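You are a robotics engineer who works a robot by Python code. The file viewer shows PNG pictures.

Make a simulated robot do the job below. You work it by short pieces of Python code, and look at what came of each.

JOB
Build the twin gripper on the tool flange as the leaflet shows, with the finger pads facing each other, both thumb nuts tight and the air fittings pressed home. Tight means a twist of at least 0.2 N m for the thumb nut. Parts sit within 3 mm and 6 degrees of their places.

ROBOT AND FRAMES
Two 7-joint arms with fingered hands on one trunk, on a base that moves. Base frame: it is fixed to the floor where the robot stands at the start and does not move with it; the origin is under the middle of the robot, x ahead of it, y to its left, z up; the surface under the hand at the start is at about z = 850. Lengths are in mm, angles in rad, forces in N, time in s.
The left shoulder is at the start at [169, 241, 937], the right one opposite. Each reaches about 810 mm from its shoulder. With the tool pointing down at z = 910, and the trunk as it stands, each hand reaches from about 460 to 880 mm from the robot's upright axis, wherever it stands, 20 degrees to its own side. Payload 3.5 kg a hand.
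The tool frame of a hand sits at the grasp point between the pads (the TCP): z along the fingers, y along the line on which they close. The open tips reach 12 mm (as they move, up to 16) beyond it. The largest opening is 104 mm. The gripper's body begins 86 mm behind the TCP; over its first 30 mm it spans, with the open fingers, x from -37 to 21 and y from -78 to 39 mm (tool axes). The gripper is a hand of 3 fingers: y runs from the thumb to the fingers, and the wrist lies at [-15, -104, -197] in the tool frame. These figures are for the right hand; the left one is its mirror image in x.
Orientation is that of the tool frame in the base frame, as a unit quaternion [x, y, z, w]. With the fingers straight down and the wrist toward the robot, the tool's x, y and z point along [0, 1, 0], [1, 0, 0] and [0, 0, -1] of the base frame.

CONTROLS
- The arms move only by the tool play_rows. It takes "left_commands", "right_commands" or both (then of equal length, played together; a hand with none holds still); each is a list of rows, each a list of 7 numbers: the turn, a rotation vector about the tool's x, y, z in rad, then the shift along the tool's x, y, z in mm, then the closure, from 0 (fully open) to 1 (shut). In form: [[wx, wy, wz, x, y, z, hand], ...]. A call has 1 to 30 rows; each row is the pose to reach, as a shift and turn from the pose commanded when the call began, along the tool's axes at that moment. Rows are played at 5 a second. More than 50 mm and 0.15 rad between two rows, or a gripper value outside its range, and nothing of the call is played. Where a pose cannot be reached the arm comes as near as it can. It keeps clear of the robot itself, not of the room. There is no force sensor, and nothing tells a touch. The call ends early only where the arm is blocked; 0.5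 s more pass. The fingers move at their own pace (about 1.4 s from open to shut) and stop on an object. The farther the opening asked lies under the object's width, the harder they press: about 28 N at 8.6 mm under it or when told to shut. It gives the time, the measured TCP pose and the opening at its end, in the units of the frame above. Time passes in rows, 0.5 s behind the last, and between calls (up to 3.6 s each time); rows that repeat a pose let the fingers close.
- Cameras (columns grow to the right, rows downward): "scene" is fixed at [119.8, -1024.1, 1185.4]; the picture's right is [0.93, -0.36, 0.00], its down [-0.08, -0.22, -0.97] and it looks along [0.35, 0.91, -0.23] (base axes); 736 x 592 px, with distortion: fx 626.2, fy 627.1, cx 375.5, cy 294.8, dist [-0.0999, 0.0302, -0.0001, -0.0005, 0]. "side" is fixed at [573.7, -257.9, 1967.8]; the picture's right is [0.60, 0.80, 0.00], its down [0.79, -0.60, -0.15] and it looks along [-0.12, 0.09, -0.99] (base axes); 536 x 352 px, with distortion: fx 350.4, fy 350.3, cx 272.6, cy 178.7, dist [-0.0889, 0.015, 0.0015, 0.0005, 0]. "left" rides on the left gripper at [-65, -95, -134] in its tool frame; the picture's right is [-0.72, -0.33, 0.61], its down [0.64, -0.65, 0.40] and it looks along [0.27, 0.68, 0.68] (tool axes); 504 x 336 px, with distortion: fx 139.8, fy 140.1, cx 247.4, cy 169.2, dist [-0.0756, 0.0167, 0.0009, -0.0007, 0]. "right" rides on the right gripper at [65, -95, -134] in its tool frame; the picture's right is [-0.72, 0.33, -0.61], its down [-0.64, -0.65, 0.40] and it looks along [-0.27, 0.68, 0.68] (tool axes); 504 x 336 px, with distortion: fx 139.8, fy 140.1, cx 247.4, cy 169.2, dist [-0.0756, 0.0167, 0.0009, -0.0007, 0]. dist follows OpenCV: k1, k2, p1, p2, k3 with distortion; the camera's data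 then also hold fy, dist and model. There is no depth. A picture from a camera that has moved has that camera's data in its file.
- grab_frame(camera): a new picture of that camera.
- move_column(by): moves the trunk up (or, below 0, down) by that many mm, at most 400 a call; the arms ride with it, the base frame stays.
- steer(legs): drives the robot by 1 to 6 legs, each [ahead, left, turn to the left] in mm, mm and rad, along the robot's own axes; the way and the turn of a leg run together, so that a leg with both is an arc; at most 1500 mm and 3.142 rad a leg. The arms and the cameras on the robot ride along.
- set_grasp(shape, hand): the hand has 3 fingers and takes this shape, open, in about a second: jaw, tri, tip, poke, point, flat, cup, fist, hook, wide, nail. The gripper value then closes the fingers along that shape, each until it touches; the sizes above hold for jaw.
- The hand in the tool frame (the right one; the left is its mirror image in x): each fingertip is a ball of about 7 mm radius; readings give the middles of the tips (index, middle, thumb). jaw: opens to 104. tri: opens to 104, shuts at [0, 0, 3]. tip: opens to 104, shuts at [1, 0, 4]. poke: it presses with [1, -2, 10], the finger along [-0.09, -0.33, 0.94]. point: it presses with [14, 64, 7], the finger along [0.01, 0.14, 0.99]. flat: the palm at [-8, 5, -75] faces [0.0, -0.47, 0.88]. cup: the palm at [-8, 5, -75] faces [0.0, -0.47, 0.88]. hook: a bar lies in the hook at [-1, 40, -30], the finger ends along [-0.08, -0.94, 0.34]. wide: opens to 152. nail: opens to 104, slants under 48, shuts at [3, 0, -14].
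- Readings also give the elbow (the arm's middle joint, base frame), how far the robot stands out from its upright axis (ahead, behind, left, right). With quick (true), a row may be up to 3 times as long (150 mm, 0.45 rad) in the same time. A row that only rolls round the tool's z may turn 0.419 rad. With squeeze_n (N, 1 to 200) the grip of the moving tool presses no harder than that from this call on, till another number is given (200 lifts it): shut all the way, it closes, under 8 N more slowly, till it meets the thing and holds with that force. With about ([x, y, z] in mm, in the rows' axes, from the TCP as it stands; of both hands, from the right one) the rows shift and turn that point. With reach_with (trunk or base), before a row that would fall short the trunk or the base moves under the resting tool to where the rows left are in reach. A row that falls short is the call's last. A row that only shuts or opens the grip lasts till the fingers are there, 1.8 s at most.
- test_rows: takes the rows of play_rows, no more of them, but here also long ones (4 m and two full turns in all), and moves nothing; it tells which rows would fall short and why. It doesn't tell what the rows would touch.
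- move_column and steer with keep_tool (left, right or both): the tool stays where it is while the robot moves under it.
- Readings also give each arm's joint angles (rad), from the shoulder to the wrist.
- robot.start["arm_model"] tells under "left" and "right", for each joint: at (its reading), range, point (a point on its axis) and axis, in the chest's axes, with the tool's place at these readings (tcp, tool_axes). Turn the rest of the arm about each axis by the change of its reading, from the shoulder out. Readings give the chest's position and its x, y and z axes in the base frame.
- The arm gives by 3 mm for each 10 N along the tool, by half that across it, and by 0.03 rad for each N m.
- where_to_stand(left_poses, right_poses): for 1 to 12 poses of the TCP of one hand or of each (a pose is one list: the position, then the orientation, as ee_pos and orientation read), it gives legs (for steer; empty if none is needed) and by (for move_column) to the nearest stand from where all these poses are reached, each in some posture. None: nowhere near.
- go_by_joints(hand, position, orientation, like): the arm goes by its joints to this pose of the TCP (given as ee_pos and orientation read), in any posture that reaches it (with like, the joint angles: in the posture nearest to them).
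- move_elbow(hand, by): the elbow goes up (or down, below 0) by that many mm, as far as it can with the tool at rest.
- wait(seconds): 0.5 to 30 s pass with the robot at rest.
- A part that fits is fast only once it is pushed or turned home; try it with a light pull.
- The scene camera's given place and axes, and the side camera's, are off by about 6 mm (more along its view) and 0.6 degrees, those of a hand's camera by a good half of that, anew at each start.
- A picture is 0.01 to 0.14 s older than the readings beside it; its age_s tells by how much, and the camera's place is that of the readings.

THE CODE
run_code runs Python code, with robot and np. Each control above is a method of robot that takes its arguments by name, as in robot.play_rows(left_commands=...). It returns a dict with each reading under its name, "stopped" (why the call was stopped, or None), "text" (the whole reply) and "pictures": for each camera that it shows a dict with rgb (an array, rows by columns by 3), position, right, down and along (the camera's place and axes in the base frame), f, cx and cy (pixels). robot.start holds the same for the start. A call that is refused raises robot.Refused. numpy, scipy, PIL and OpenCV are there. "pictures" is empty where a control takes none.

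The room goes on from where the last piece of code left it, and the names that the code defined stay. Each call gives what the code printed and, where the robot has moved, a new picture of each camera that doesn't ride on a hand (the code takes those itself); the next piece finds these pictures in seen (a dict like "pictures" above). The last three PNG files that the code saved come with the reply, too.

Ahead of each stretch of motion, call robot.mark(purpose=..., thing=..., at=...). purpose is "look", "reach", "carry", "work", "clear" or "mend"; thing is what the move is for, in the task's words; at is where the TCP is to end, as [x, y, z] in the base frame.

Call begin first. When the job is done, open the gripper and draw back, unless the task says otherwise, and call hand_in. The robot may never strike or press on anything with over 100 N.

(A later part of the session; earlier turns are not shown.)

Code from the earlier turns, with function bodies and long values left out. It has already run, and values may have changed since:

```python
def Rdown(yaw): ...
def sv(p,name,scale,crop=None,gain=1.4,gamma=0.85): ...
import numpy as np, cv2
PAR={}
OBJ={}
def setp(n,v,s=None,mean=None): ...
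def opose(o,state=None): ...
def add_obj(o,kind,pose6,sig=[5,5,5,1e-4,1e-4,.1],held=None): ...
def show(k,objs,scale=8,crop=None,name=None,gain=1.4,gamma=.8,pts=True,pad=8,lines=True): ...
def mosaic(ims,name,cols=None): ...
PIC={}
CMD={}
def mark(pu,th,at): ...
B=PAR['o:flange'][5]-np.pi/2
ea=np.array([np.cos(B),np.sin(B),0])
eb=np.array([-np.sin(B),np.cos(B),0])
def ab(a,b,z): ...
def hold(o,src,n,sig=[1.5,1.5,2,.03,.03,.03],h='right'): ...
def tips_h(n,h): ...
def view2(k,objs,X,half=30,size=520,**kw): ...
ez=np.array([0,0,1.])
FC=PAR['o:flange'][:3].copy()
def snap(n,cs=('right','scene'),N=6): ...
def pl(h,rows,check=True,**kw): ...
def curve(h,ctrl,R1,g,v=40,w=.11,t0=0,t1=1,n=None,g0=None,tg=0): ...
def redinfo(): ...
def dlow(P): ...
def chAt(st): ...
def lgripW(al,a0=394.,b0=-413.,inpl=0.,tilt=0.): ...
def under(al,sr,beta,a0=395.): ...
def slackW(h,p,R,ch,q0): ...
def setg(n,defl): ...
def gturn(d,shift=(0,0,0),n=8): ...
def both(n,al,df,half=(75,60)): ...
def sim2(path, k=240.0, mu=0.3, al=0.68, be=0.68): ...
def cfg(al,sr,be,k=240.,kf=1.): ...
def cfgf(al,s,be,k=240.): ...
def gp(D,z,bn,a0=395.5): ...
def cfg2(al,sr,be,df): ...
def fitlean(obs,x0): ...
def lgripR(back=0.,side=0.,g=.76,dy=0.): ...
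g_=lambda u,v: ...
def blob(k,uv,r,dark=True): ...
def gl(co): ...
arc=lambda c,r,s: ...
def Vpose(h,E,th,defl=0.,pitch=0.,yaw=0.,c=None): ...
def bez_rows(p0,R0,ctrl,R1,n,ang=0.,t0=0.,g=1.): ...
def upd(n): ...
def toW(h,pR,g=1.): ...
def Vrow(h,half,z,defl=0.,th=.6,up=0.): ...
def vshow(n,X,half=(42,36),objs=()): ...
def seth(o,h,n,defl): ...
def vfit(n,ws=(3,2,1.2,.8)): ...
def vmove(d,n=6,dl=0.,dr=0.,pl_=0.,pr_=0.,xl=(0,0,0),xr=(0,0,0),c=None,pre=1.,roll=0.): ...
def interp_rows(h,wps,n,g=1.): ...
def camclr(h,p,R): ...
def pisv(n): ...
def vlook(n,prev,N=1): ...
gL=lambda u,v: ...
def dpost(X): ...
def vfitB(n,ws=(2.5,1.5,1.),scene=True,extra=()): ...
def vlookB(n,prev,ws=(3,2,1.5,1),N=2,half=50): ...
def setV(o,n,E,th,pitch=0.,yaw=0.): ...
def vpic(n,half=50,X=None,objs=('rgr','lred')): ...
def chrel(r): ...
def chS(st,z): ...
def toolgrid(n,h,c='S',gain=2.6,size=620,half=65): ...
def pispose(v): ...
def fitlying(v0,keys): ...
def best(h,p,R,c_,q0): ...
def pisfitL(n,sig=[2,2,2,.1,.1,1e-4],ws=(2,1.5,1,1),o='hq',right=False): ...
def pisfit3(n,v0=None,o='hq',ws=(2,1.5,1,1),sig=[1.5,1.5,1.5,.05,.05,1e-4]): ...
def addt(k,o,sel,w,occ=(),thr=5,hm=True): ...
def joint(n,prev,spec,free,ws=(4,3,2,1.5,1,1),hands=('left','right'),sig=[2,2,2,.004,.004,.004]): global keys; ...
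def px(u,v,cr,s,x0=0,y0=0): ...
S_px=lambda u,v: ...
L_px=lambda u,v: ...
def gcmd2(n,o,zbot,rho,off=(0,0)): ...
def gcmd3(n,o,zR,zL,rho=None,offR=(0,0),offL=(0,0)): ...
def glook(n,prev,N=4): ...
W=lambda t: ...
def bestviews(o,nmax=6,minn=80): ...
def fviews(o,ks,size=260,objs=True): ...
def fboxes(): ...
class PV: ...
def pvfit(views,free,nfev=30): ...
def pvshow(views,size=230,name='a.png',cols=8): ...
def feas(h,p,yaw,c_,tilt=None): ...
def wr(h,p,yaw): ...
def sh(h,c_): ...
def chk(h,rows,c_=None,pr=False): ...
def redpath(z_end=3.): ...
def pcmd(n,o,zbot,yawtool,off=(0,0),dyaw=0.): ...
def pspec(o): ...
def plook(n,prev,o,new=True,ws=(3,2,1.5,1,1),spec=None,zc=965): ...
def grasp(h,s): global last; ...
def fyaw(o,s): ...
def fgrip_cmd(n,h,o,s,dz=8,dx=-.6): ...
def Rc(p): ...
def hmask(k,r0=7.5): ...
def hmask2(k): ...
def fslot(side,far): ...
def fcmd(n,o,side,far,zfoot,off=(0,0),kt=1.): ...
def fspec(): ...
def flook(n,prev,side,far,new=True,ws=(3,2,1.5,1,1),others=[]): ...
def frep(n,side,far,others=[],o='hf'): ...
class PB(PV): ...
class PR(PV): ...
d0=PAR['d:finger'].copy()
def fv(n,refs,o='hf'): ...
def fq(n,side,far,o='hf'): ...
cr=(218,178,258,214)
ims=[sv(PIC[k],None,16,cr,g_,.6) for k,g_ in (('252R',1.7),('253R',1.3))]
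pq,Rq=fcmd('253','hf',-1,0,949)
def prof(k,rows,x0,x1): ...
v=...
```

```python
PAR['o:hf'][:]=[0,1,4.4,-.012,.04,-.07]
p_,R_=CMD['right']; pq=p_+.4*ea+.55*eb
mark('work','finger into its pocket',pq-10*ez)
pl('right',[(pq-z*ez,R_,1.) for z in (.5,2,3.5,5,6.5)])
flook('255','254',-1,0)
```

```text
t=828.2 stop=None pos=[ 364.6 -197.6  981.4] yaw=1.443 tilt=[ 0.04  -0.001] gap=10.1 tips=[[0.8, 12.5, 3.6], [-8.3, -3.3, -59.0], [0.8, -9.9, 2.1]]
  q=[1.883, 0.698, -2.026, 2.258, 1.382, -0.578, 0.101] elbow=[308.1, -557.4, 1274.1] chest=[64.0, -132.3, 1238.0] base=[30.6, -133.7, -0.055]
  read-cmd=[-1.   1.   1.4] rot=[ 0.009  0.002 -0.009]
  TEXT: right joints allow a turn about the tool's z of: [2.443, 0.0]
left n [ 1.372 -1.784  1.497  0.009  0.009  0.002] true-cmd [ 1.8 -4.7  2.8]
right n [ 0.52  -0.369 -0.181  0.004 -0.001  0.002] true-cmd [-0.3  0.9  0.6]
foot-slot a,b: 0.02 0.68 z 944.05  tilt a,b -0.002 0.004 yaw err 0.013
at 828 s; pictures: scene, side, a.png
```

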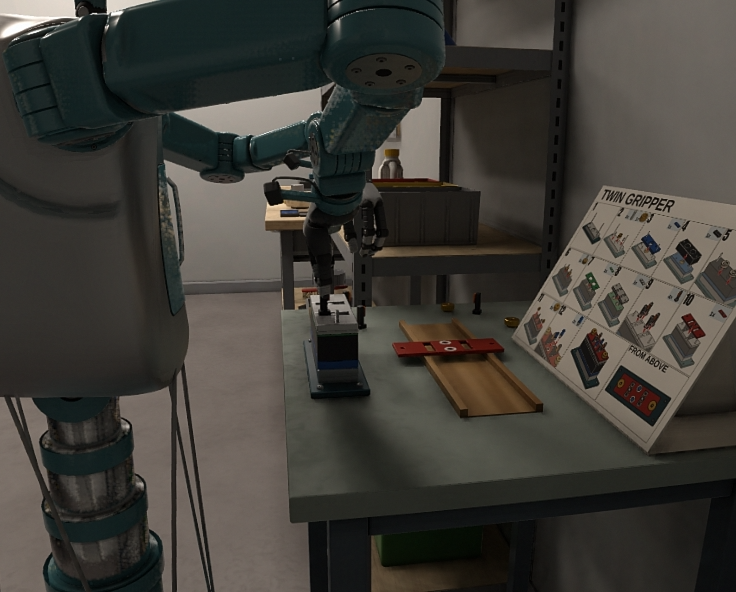

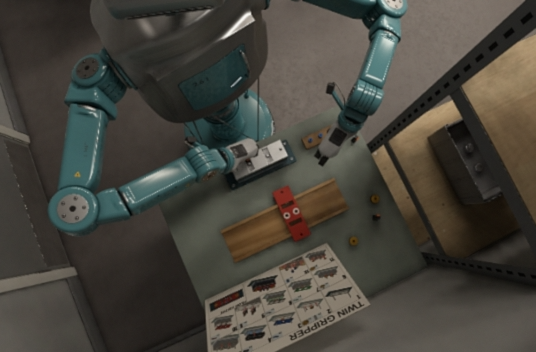

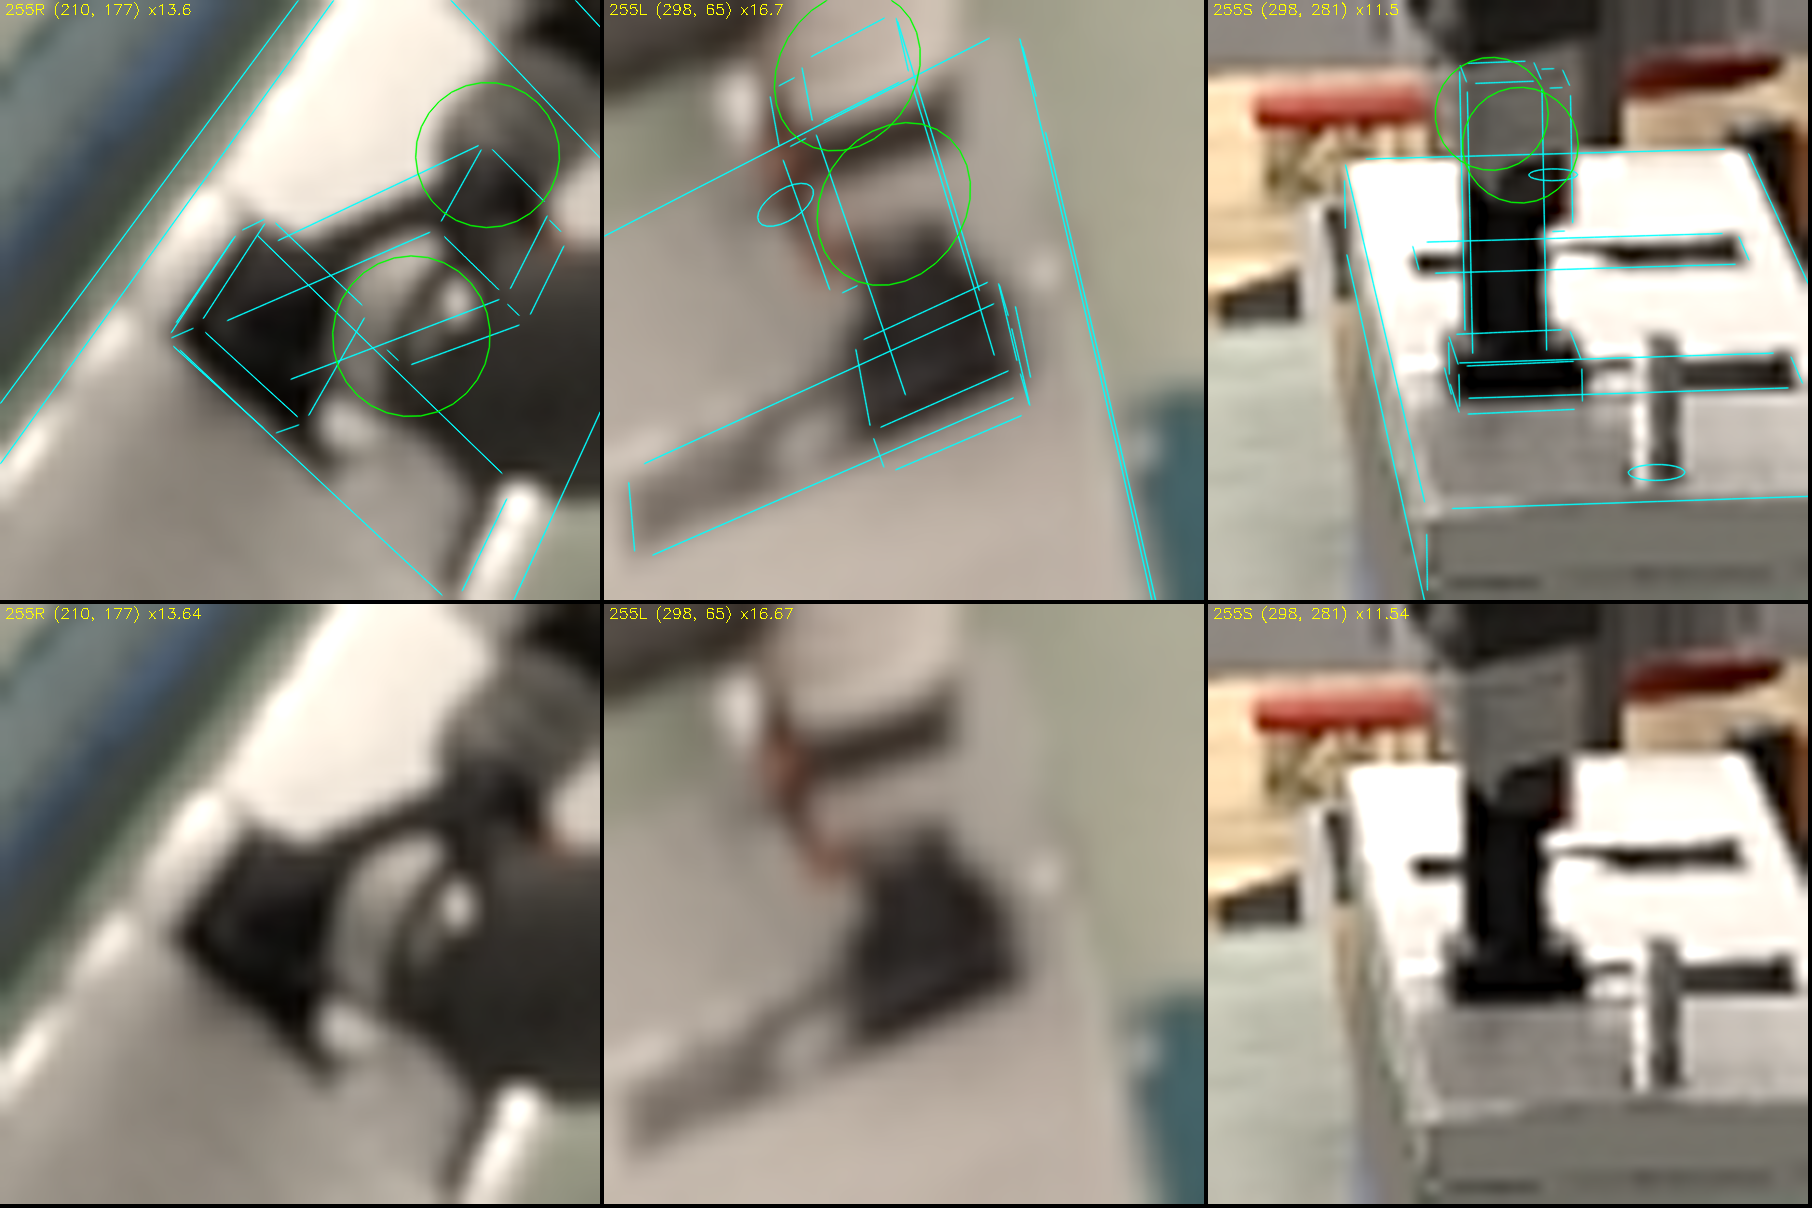

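```python
for k in ('254S','255S'):
    print(k); print(PIC[k]['f32'][303:319,317:335].mean(2).round().astype(int))
PAR['d:finger'][[0,2,3]]=[15.5,6.3,9.7]
for n in ('254','255'):
    p_,R_=opose('hf',n); add_obj('tf',OBJ['f4']['kind'],np.r_[p_,0,0,np.arctan2(R_[1,0],R_[0,0])]); v=PR(n+'S','tf','252S',mk=hmask2(n+'S'),pad=3); v.ok[(313 if n=='255' else 312)-v.cr[1]:]=False
    pvfit([v],{'o:tf':[0,2,4]}); print(fq(n,-1,0),'|',fq(n,-1,0,'tf'))
mosaic([sv(PIC[k],None,18,(310,284,344,320),1.3,.6) for k in ('254S','255S')],'a.png')
```

```text
254S
[[ 19  25  54   4   2   7   8   6   3   2  57 139 152 142 121  67  32  12]
 [ 41  47  72   8   1   7   7   6   2  16 113 174 166 146 136 121 112  96]
 [129 130 112  17   1   6   6   6   2  18 123 141 143 143 145 147 149 150]
 [145 123  82  11   0   5   6   5   3   7  70  78 115 148 145 143 142 138]
 [133  85  60  25   5   4   5   6   4   7  65  63  77 142 146 144 142 138]
 [130  83  49  36  27  10  12  10   4   1  23  17  34 114 142 138 138 134]
 [132  78  15   2   3   3   4   5   4   3   3   0   9  85 145 140 139 134]
 [132  79  13   2   5   6   6   6   7   6   5   3  10  87 150 141 139 142]
 [133  86  15   2   5   7   6   6   6   5   5   4  12  90 155 140 150 152]
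 [163 144  37   3   5   5   5   5   5   4   4   3   1  26  45  38  43  63]
 [111  52   4   0   1   2   3   3   5   6   6   9  10  12  51  88 108 103]
 [115  59  14  13  15  15  14  16  16  18  15  15  14  18  83 106 140 127]
 [110  70  26  22  20  18  19  20  22  29  32  31  33  31  49  57  64  83]
 [ 92  75  57  56  47  40  44  48  52  52  58  54  58  58  78  91  89 105]
 [ 83  74  65  58  51  46  51  56  60  58  60  58  59  57  74  82  80  95]
 [ 75  68  62  55  50  46  52  58  59  58  60  59  61  60  67  69  69  84]]
255S
[[ 18  23  30  10   3   5   6   5   3   0  41 141 154 143 122  69  31  14]
 [ 43  48  58  15   2   5   6   5   3   6  74 173 168 149 134 116 111  96]
 [133 136 133  28   1   4   6   5   3  12  95 154 146 143 144 146 150 151]
 [145 147 143  30   0   4   6   5   2  12  97 153 148 144 144 144 144 143]
 [136 143 141  29   0   3   5   5   2   5  70 152 146 142 141 142 143 141]
 [133 138 132  30   0   3   5   5   3   4  62 138 139 140 136 136 138 139]
 [139 107  86  35   2   2   4   4   3   0  28  73 102 138 138 135 137 136]
 [138  73  56  51  12   7   6   2   2   1  28  52  54 106 140 137 137 139]
 [136  70  37  34  15  10   4   1   2   1   9  15  15  83 152 153 140 139]
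 [162  81  20   5   5   5   4   3   4   3   3   2   2  36  62  47  39  59]
 [ 99  49  15   1   3   3   3   2   4   3   2   2   0   6  56  88 102  97]
 [103  56  15   0   0   0   0   1   0   0   0   2   2  19  99 112 134 118]
 [102  72  29  17  15  16  17  17  17  19  21  32  32  35  64  75  75  70]
 [ 82  70  60  57  51  50  52  54  58  62  62  63  65  63  79  90  88 101]
 [ 75  69  63  57  54  49  52  56  59  62  62  63  64  61  76  83  80  90]
 [ 71  66  61  55  53  49  54  60  61  62  61  62  64  60  67  69  66  80]]
foot a,b: -0.72 -0.85 z 949.41  tilt a,b -0.003 0.004 yaw 0.014 | foot a,b: -0.32 -0.59 z 949.35  tilt a,b -0.010 -0.002 yaw 0.013
foot a,b: 0.02 0.68 z 944.05  tilt a,b -0.002 0.004 yaw 0.013 | foot a,b: -0.17 0.83 z 944.28  tilt a,b 0.004 0.001 yaw 0.013
at 828 s; pictures: a.png
```

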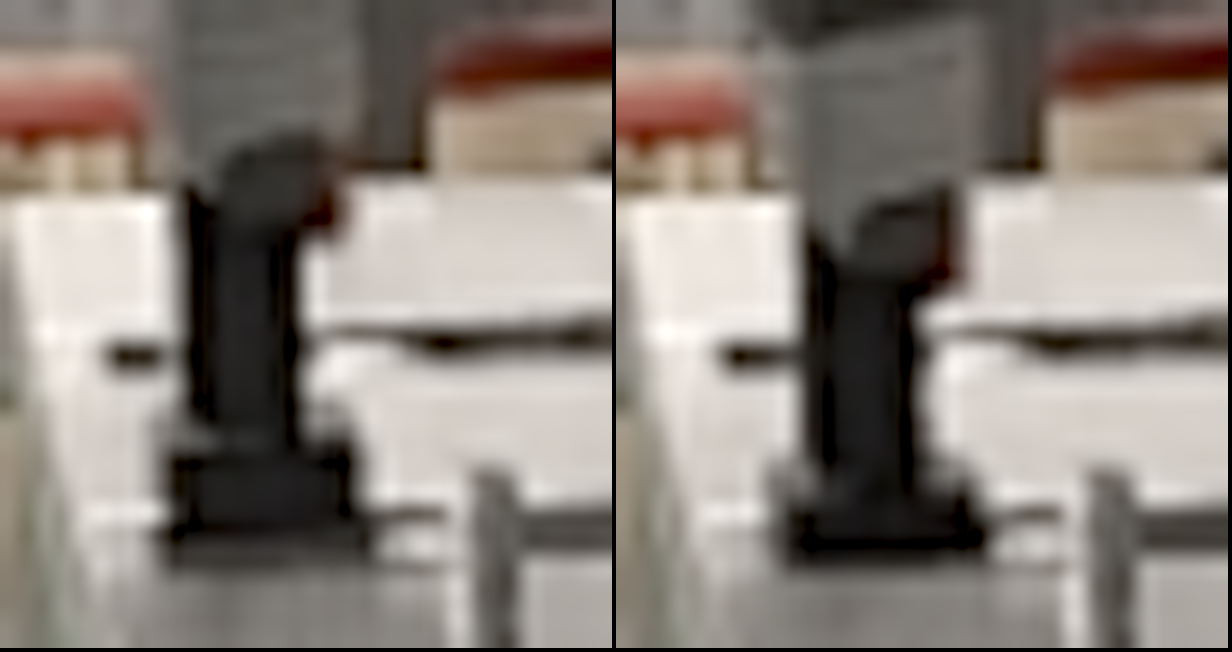

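```python
p_,R_=CMD['right']; pq=p_-.4*ea-.45*eb
pl('right',[(pq-z*ez,R_,1.) for z in (0,1.2,2.5,3.8)])
flook('256','255',-1,0)
def fdepth(n,side,far,ref,cut):
    p_,R_=opose('hf',n); add_obj('tf',OBJ['f4']['kind'],np.r_[p_,0,0,np.arctan2(R_[1,0],R_[0,0])]); best=None
    for dz in (0,2.5):
        PAR['o:tf'][:3]=p_+dz*ez; v=PR(n+'S','tf',ref,mk=hmask2(n+'S'),pad=4); v.ok[cut-v.cr[1]:]=False
        c_=pvfit([v],{'o:tf':[0,2,4]}); print(round(c_),fq(n,side,far,'tf'))
fdepth('256',-1,0,'252S',313)
mosaic([sv(PIC[k],None,18,(310,284,344,320),1.3,.6) for k in ('255S','256S')],'b.png')
```

```text
t=829.3 stop=None pos=[ 364.1 -198.6  974.8] yaw=1.439 tilt=[ 0.04  -0.001] gap=10.1 tips=[[0.8, 12.5, 3.6], [-8.3, -3.3, -59.0], [1.6, -9.5, 3.5]]
  q=[1.869, 0.698, -2.033, 2.255, 1.363, -0.572, 0.106] elbow=[310.1, -558.9, 1272.6] chest=[64.1, -132.4, 1238.0] base=[30.6, -133.7, -0.055]
  read-cmd=[-1.   0.3 -1.4] rot=[ 0.009  0.002 -0.013]
  TEXT: right joints allow a turn about the tool's z of: [2.443, 0.0]
left n [ 1.244 -1.86   1.573  0.01   0.008  0.002] true-cmd [ 1.7 -4.9  2.9]
right n [ 0.173  0.011  0.646  0.003 -0.001  0.002] true-cmd [-0.1  0.5 -1. ]
foot-slot a,b: -0.10 -0.15 z 938.66  tilt a,b -0.002 0.005 yaw err 0.012
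288 foot a,b: 0.01 0.10 z 938.89  tilt a,b 0.003 0.001 yaw 0.012
268 foot a,b: 0.02 0.11 z 938.87  tilt a,b 0.002 0.000 yaw 0.012
at 829 s; pictures: scene, side, a.png, b.png
```

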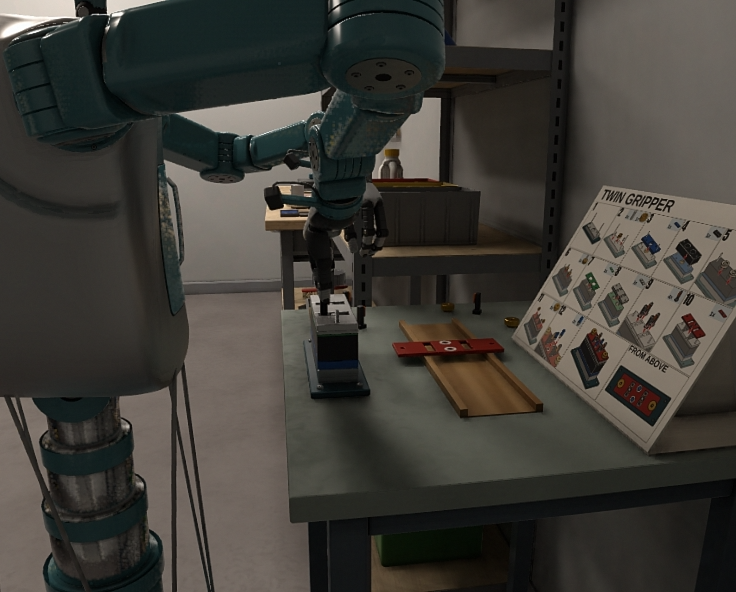

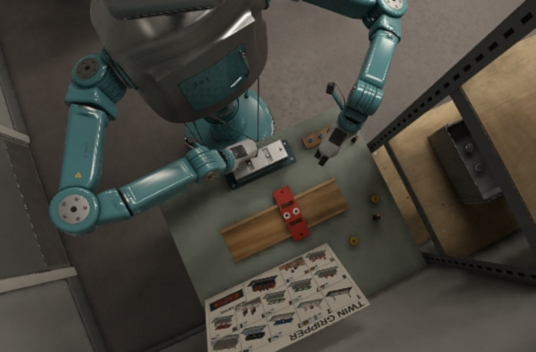

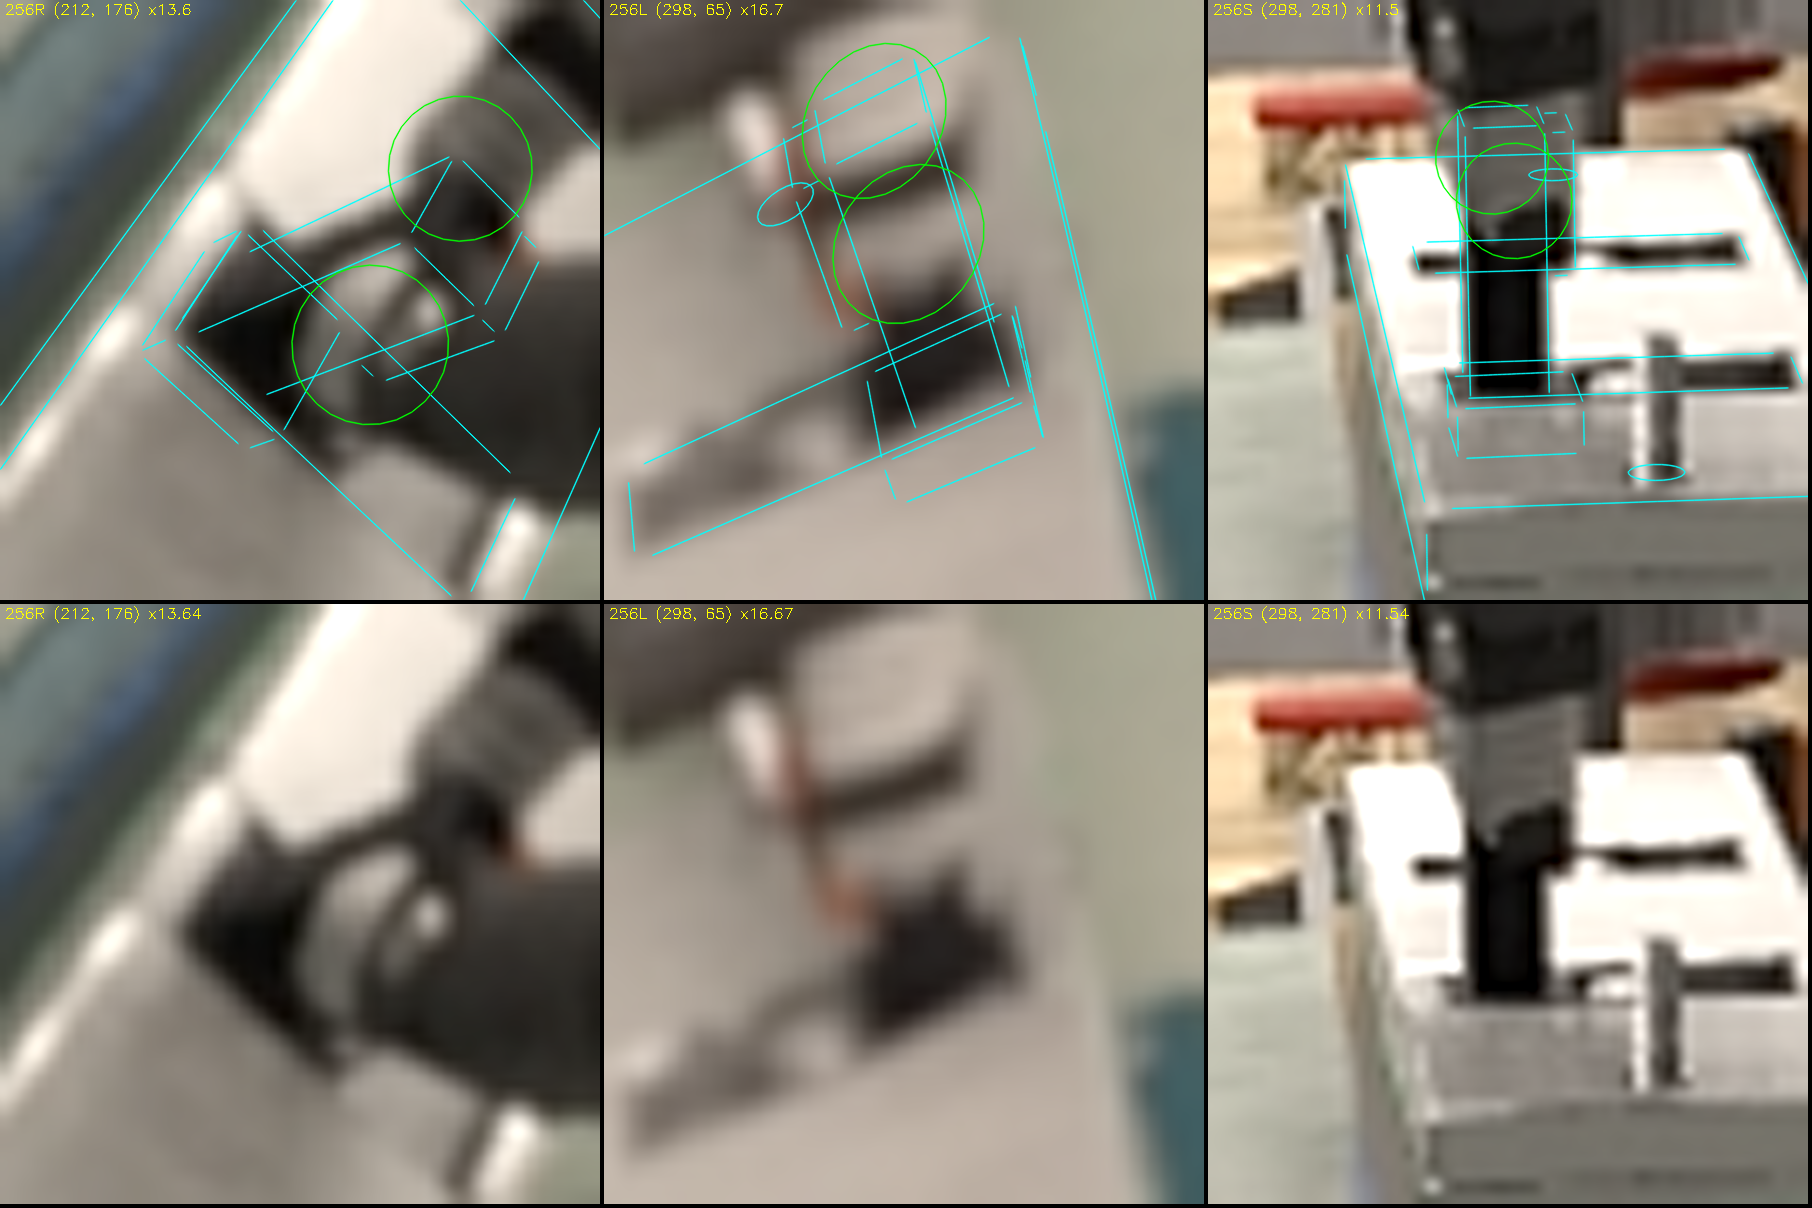

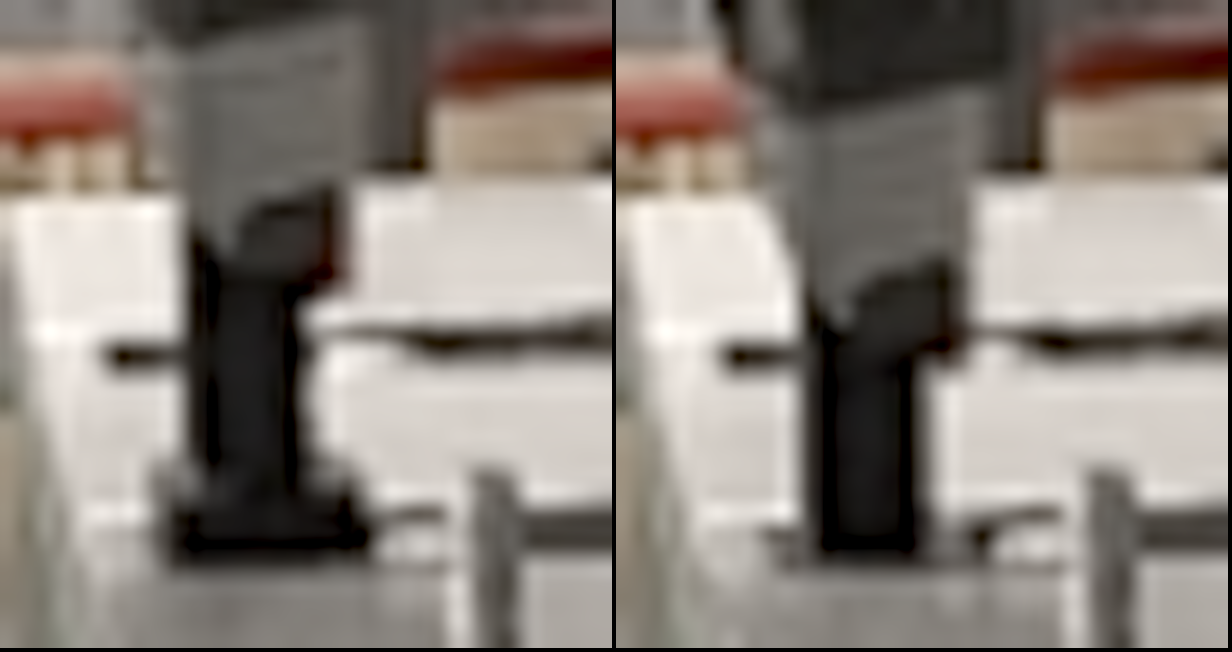

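```python
p_,R_=CMD['right']; W1=ab(445,-225,1020)
rows=[(p_,R_,.74),(p_+5*ez,R_,.74),(p_+16*ez,R_,.74)]
old=CMD['right']; CMD['right']=(p_+16*ez,R_)
rows+=curve('right',[p_+50*ez,W1],Rdown(B+1.03),.74,v=36); CMD['right']=old
chk('right',rows)
mark('clear','finger',W1)
pl('right',rows)
mark('reach','finger',PAR['o:f1'][:3]+18*ez)
grasp('left','tip')
snap('257',('right','left','scene'),N=8)
c,y=fslot(-1,0); add_obj('p1',OBJ['f4']['kind'],np.r_[c[:2],980,0,0,y],[1,1,1,.03,.03,.05])
def sspec(*occ): return [('R','red','t|h|po'),('R','flange','Bt|Bb','grey','black',*occ),('R','grey','t|h|sA|sB',*occ),('R','holder','t'),('L','red','t|h|po'),('L','flange','Bt','grey','black',*occ),('L','holder','t'),('L','grey','t|h|sA|sB',*occ)]
joint('257','256',sspec('p1'),[],ws=(4,3,2,1.5,1))
X=np.r_[FC[:2],955]
mosaic([view2('257'+c_,['p1','grey'],X,half=hh,size=600,pts=False,gain=1.6) for c_,hh in (('R',45),('L',45),('S',32))],'a.png')
```

```text
right 10 steps [21.6   0.11] err 0.0 marg 0.08 shelf 376 q [ 1.3   1.16 -1.24  2.43  1.22 -1.07  0.42] elbow [ 328. -590. 1192.]
t=832.8 stop=None pos=[ 384.5 -314.4 1017.5] yaw=0.799 tilt=[-0.001  0.007] gap=27.0 tips=[[0.0, 21.4, 3.5], [-8.9, -3.8, -48.4], [-0.3, -20.1, 3.3]]
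  q=[1.963, 1.159, -2.009, 2.438, 1.18, -0.792, 0.576] elbow=[198.3, -645.6, 1273.5] chest=[63.6, -132.0, 1242.4] base=[30.6, -133.7, -0.055]
  read-cmd=[-2.4  0.1 -2.5] rot=[ 0.007  0.002 -0.016]
  TEXT: right joints allow a turn about the tool's z of: [0.175, -3.665]
833.7 [[-1.4, 56.7, 3.1], [9.7, -4.6, -43.4], [-0.8, -58.5, 1.8]]
left n [ 1.233 -1.736  1.698  0.009  0.008  0.002] true-cmd [ 1.7 -4.9  3. ]
right n [ 0.019 -1.53   1.539  0.004 -0.002  0.002] true-cmd [-2.4 -1.5 -0.9]
at 843 s; pictures: scene, side, a.png
```

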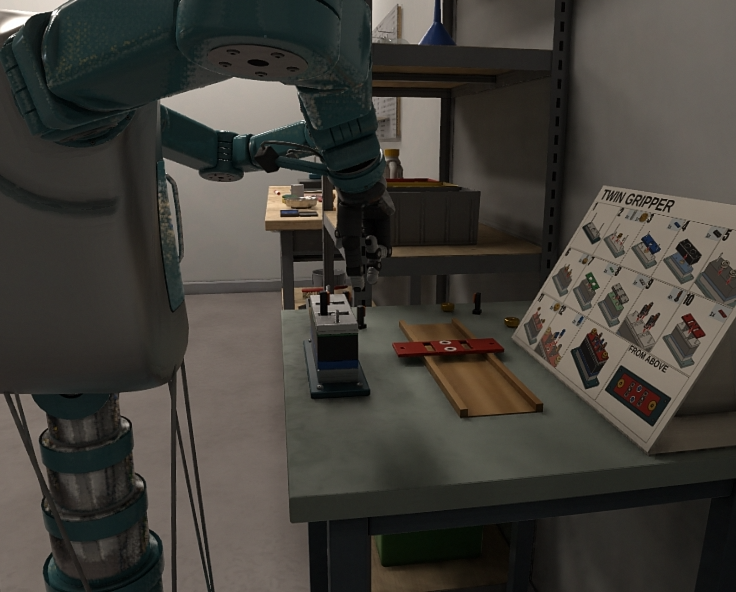

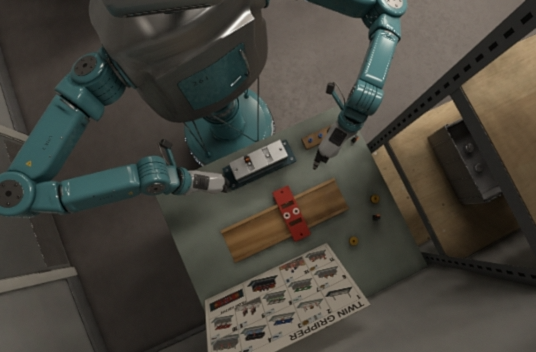

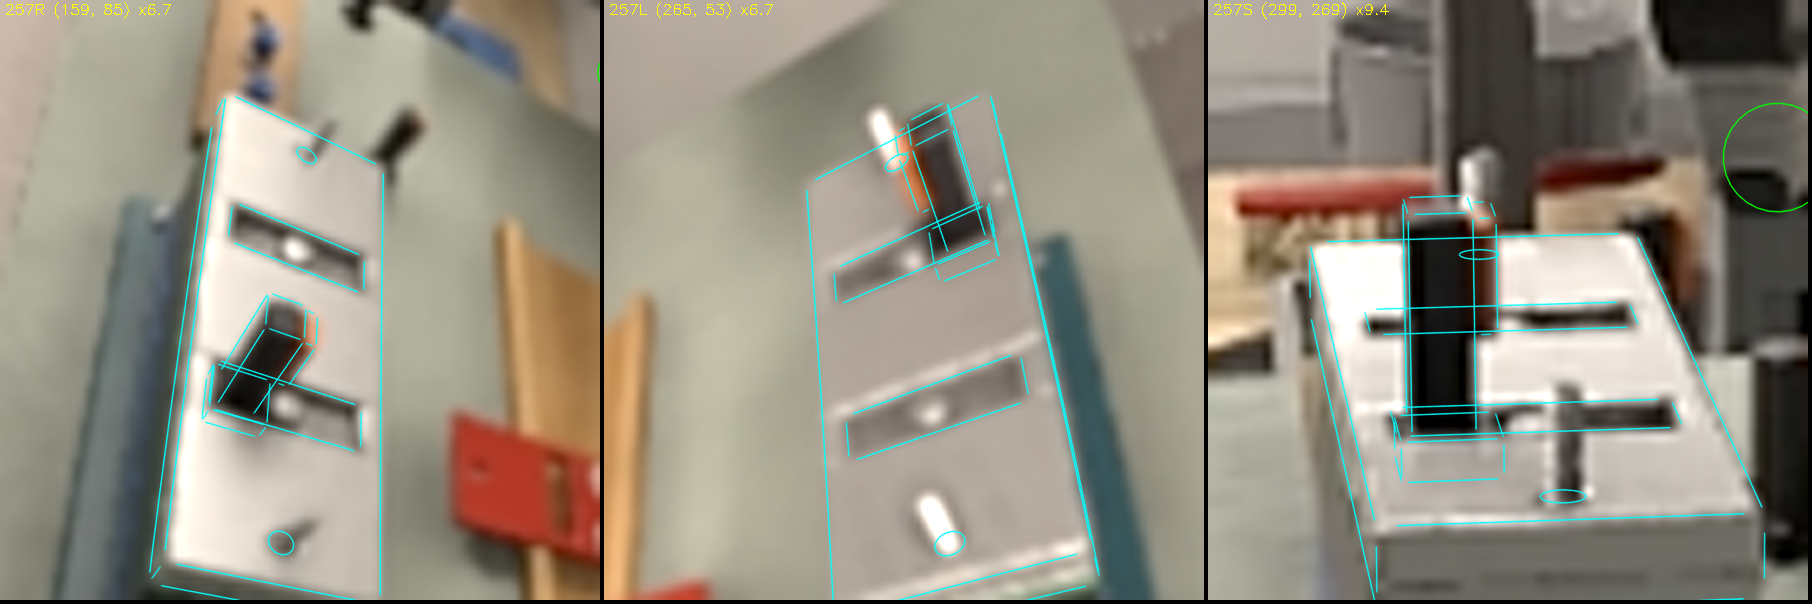

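```python
HOLDER='left'
pq,Rq=fgrip_cmd('257','left','f1',-1,dx=-1.0); hov=pq+21*ez
rows=curve('left',[hov+40*ez,hov],Rq,.74,v=16); chk('left',rows)
mark('reach','finger',pq)
pl('left',rows)
snap('258',('left','right','scene'),N=6); n='258'
joint(n,'257',sspec('p1')[4:]+[('L','flange','Bb','grey','black')],[],hands=('left',),ws=(4,3,2,1.5,1))
top=PAR['o:f1'][:3]
mosaic([show(n+'L',['grey','flange','red','f1','holder'],2,crop=(104,0,504,336),pts=False),view2(n+'L',['f1'],top-15*ez,half=24,size=560,pts=False,gain=2),view2(n+'S',['f1'],top-5*ez,half=30,size=560,pts=False,gain=2)],'a.png')
```

```text
left 7 steps [15.6  0. ] err 0.0 marg 0.56 shelf 46 q [ 0.95  0.91 -1.09  1.85  1.38 -0.94 -0.4 ] elbow [ 196.  370. 1114.]
t=845.2 stop=None pos=[493.3  11.5 909.9] yaw=-1.199 tilt=[ 0.005 -0.007] gap=29.7 tips=[[-0.2, 19.5, 3.1], [8.8, -4.0, -47.9], [-0.5, -21.8, 2.4]]
  q=[0.984, 0.902, -1.126, 1.847, 1.365, -0.946, -0.367] elbow=[276.1, 316.7, 1122.1] chest=[63.5, -132.1, 1242.4] base=[30.6, -133.7, -0.055]
  read-cmd=[ 0.7 -1.6  1.4] rot=[0.021 0.004 0.002]
  TEXT: left joints allow a turn about the tool's z of: [2.793, -2.967]
left n [-0.839 -0.203  0.476  0.005 -0.01   0.002] true-cmd [ 0.4 -0.8  1.8]
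at 845 s; pictures: scene, side, a.png
```

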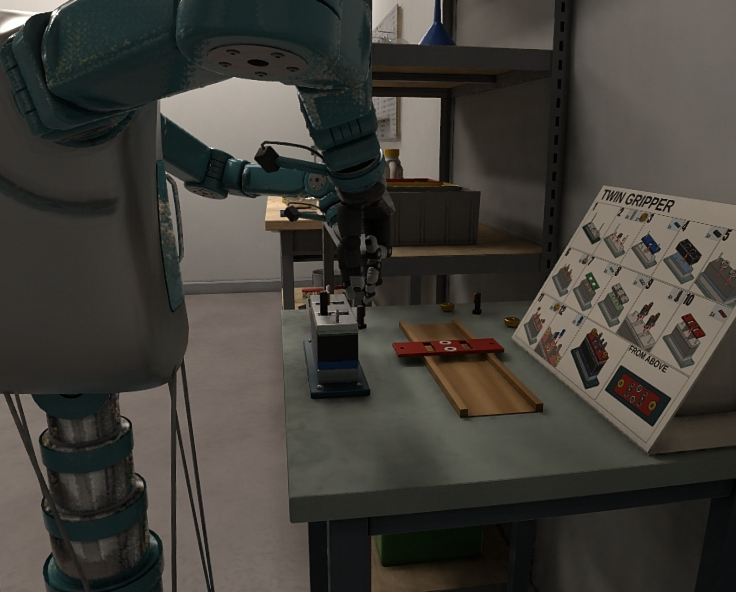

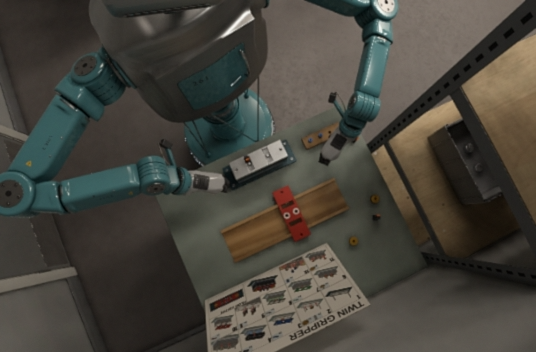

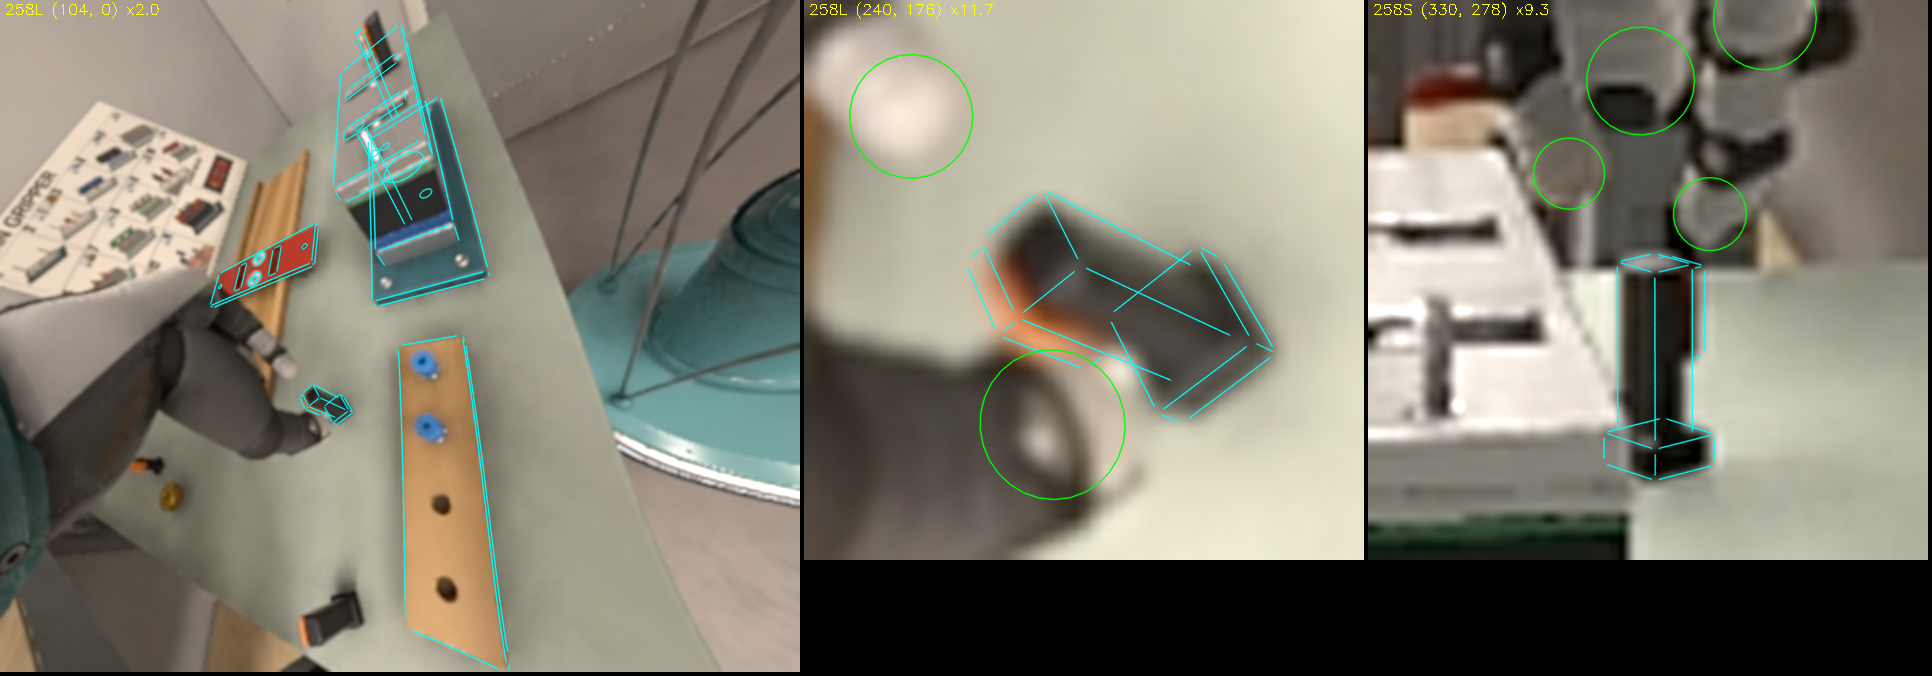

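```python
PAR['d:finger']=d0.copy()
def frefine(o,n,c):
    k=n+c; PAR['o:tf']=PAR['o:'+o].copy(); OBJ['tf']=dict(OBJ[o]); v=PR(k,'tf',mk=hmask(k,9.),pad=3); pvfit([v],{'o:tf':[0,1,5]}); print('refine',(PAR['o:tf']-PAR['o:'+o]).round(3)); return v
v=frefine('f1','258','L'); pvshow([v],300,name='b.png')
dd=PAR['o:tf']-PAR['o:f1']
if np.abs(dd[:2]).max()<2: PAR['o:f1'][:2]+=.7*dd[:2]
pq,Rq=fgrip_cmd('258','left','f1',-1,dx=-1.0); p_=CMD['left'][0]; print(pq-p_)
pl('left',[(np.r_[pq[:2],p_[2]-4],Rq,.74),(pq+7*ez,Rq,.74),(pq,Rq,.74),(pq,Rq,.74)],squeeze_n=7)
snap('259',('left','scene'),N=6); n='259'
joint(n,'258',sspec('p1')[4:]+[('L','flange','Bb','grey','black')],[],hands=('left',),ws=(2,1.5,1))
p_,R_=opose('f1'); print((tips_h(n,'left')-p_)@R_)
mosaic([view2(n+'L',['f1'],top-15*ez,half=24,size=560,pts=False,gain=1.6),view2(n+'S',['f1'],top-5*ez,half=30,size=560,pts=False,gain=2)],'a.png')
```

```text
refine [-0.623  1.349  0.     0.     0.     0.021]
[  0.829  -3.156 -19.727]
t=846.2 stop=None pos=[493.    9.4 890.9] yaw=-1.197 tilt=[-0.011 -0.008] gap=25.9 tips=[[-0.2, 19.5, 3.1], [10.1, -4.0, -46.8], [0.2, -21.3, 2.3]]
  q=[0.958, 0.874, -1.138, 1.796, 1.365, -0.922, -0.398] elbow=[276.1, 310.2, 1110.4] chest=[63.6, -132.2, 1242.4] base=[30.6, -133.7, -0.055]
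  read-cmd=[-0.4 -0.6  2.2] rot=[0.018 0.003 0.003]
  TEXT: left joints allow a turn about the tool's z of: [2.793, -1.92]
left n [-0.048 -0.018  1.12   0.008 -0.016  0.003] true-cmd [ 0.1 -0.5  1.9]
[[ -1.306 -19.61   -6.915]
 [  8.73    4.028  42.974]
 [ -0.934  21.192  -6.221]]
at 846 s; pictures: scene, side, b.png, a.png
```

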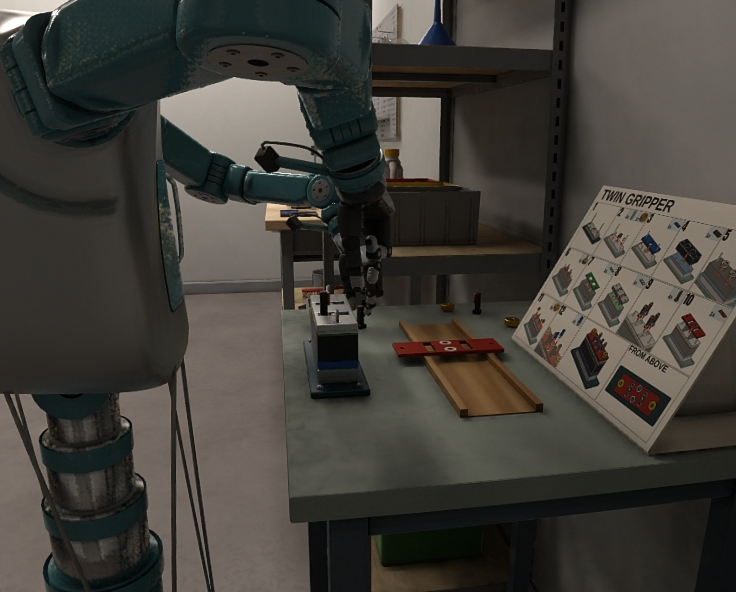

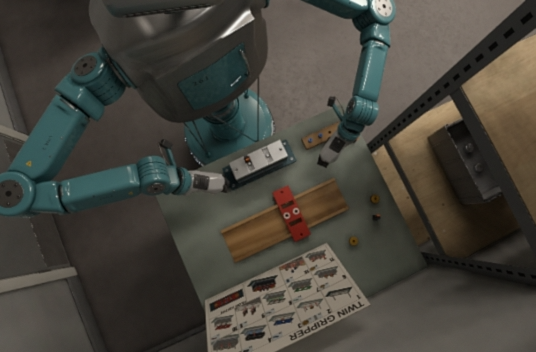

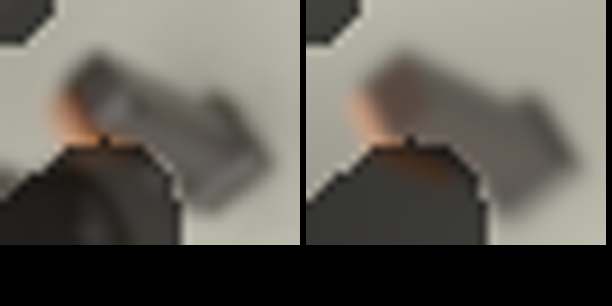

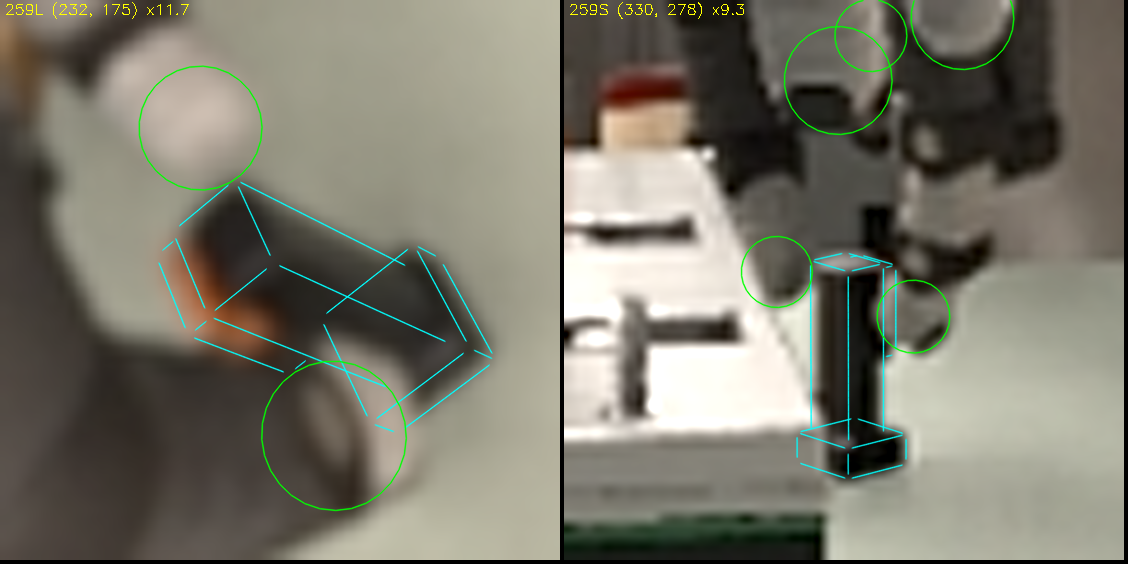

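```python
p_,R_=CMD['left']
pl('left',[(p_,R_,1.)],squeeze_n=7)
snap('260',('left','scene'),N=4); setp('n:260:left',PAR['n:259:left'],[1,1,1,.003,.003,.003])
hold('hf','f1','260',sig=[1.5,1.5,2,.08,.08,.1],h='left')
mosaic([view2('260L',['f1'],top-15*ez,half=24,size=560,pts=False,gain=1.6),view2('260S',['f1'],top-5*ez,half=30,size=560,pts=False,gain=2)],'a.png')
```

```text
t=847.7 stop=None pos=[492.8   9.7 890.9] yaw=-1.201 tilt=[-0.009 -0.008] gap=9.9 tips=[[-0.5, 12.6, 3.4], [8.6, -2.2, -51.1], [-0.5, -9.2, 2.1]]
  q=[0.958, 0.874, -1.138, 1.798, 1.363, -0.922, -0.398] elbow=[275.8, 313.7, 1108.4] chest=[63.5, -132.1, 1242.4] base=[30.6, -133.7, -0.055]
  read-cmd=[-0.6 -0.3  2.2] rot=[ 0.018  0.001 -0.001]
  TEXT: left joints allow a turn about the tool's z of: [2.793, -1.92]
hf [-1.215  0.218  3.844 -0.003 -0.006 -3.14 ]
at 848 s; pictures: scene, side, a.png
```

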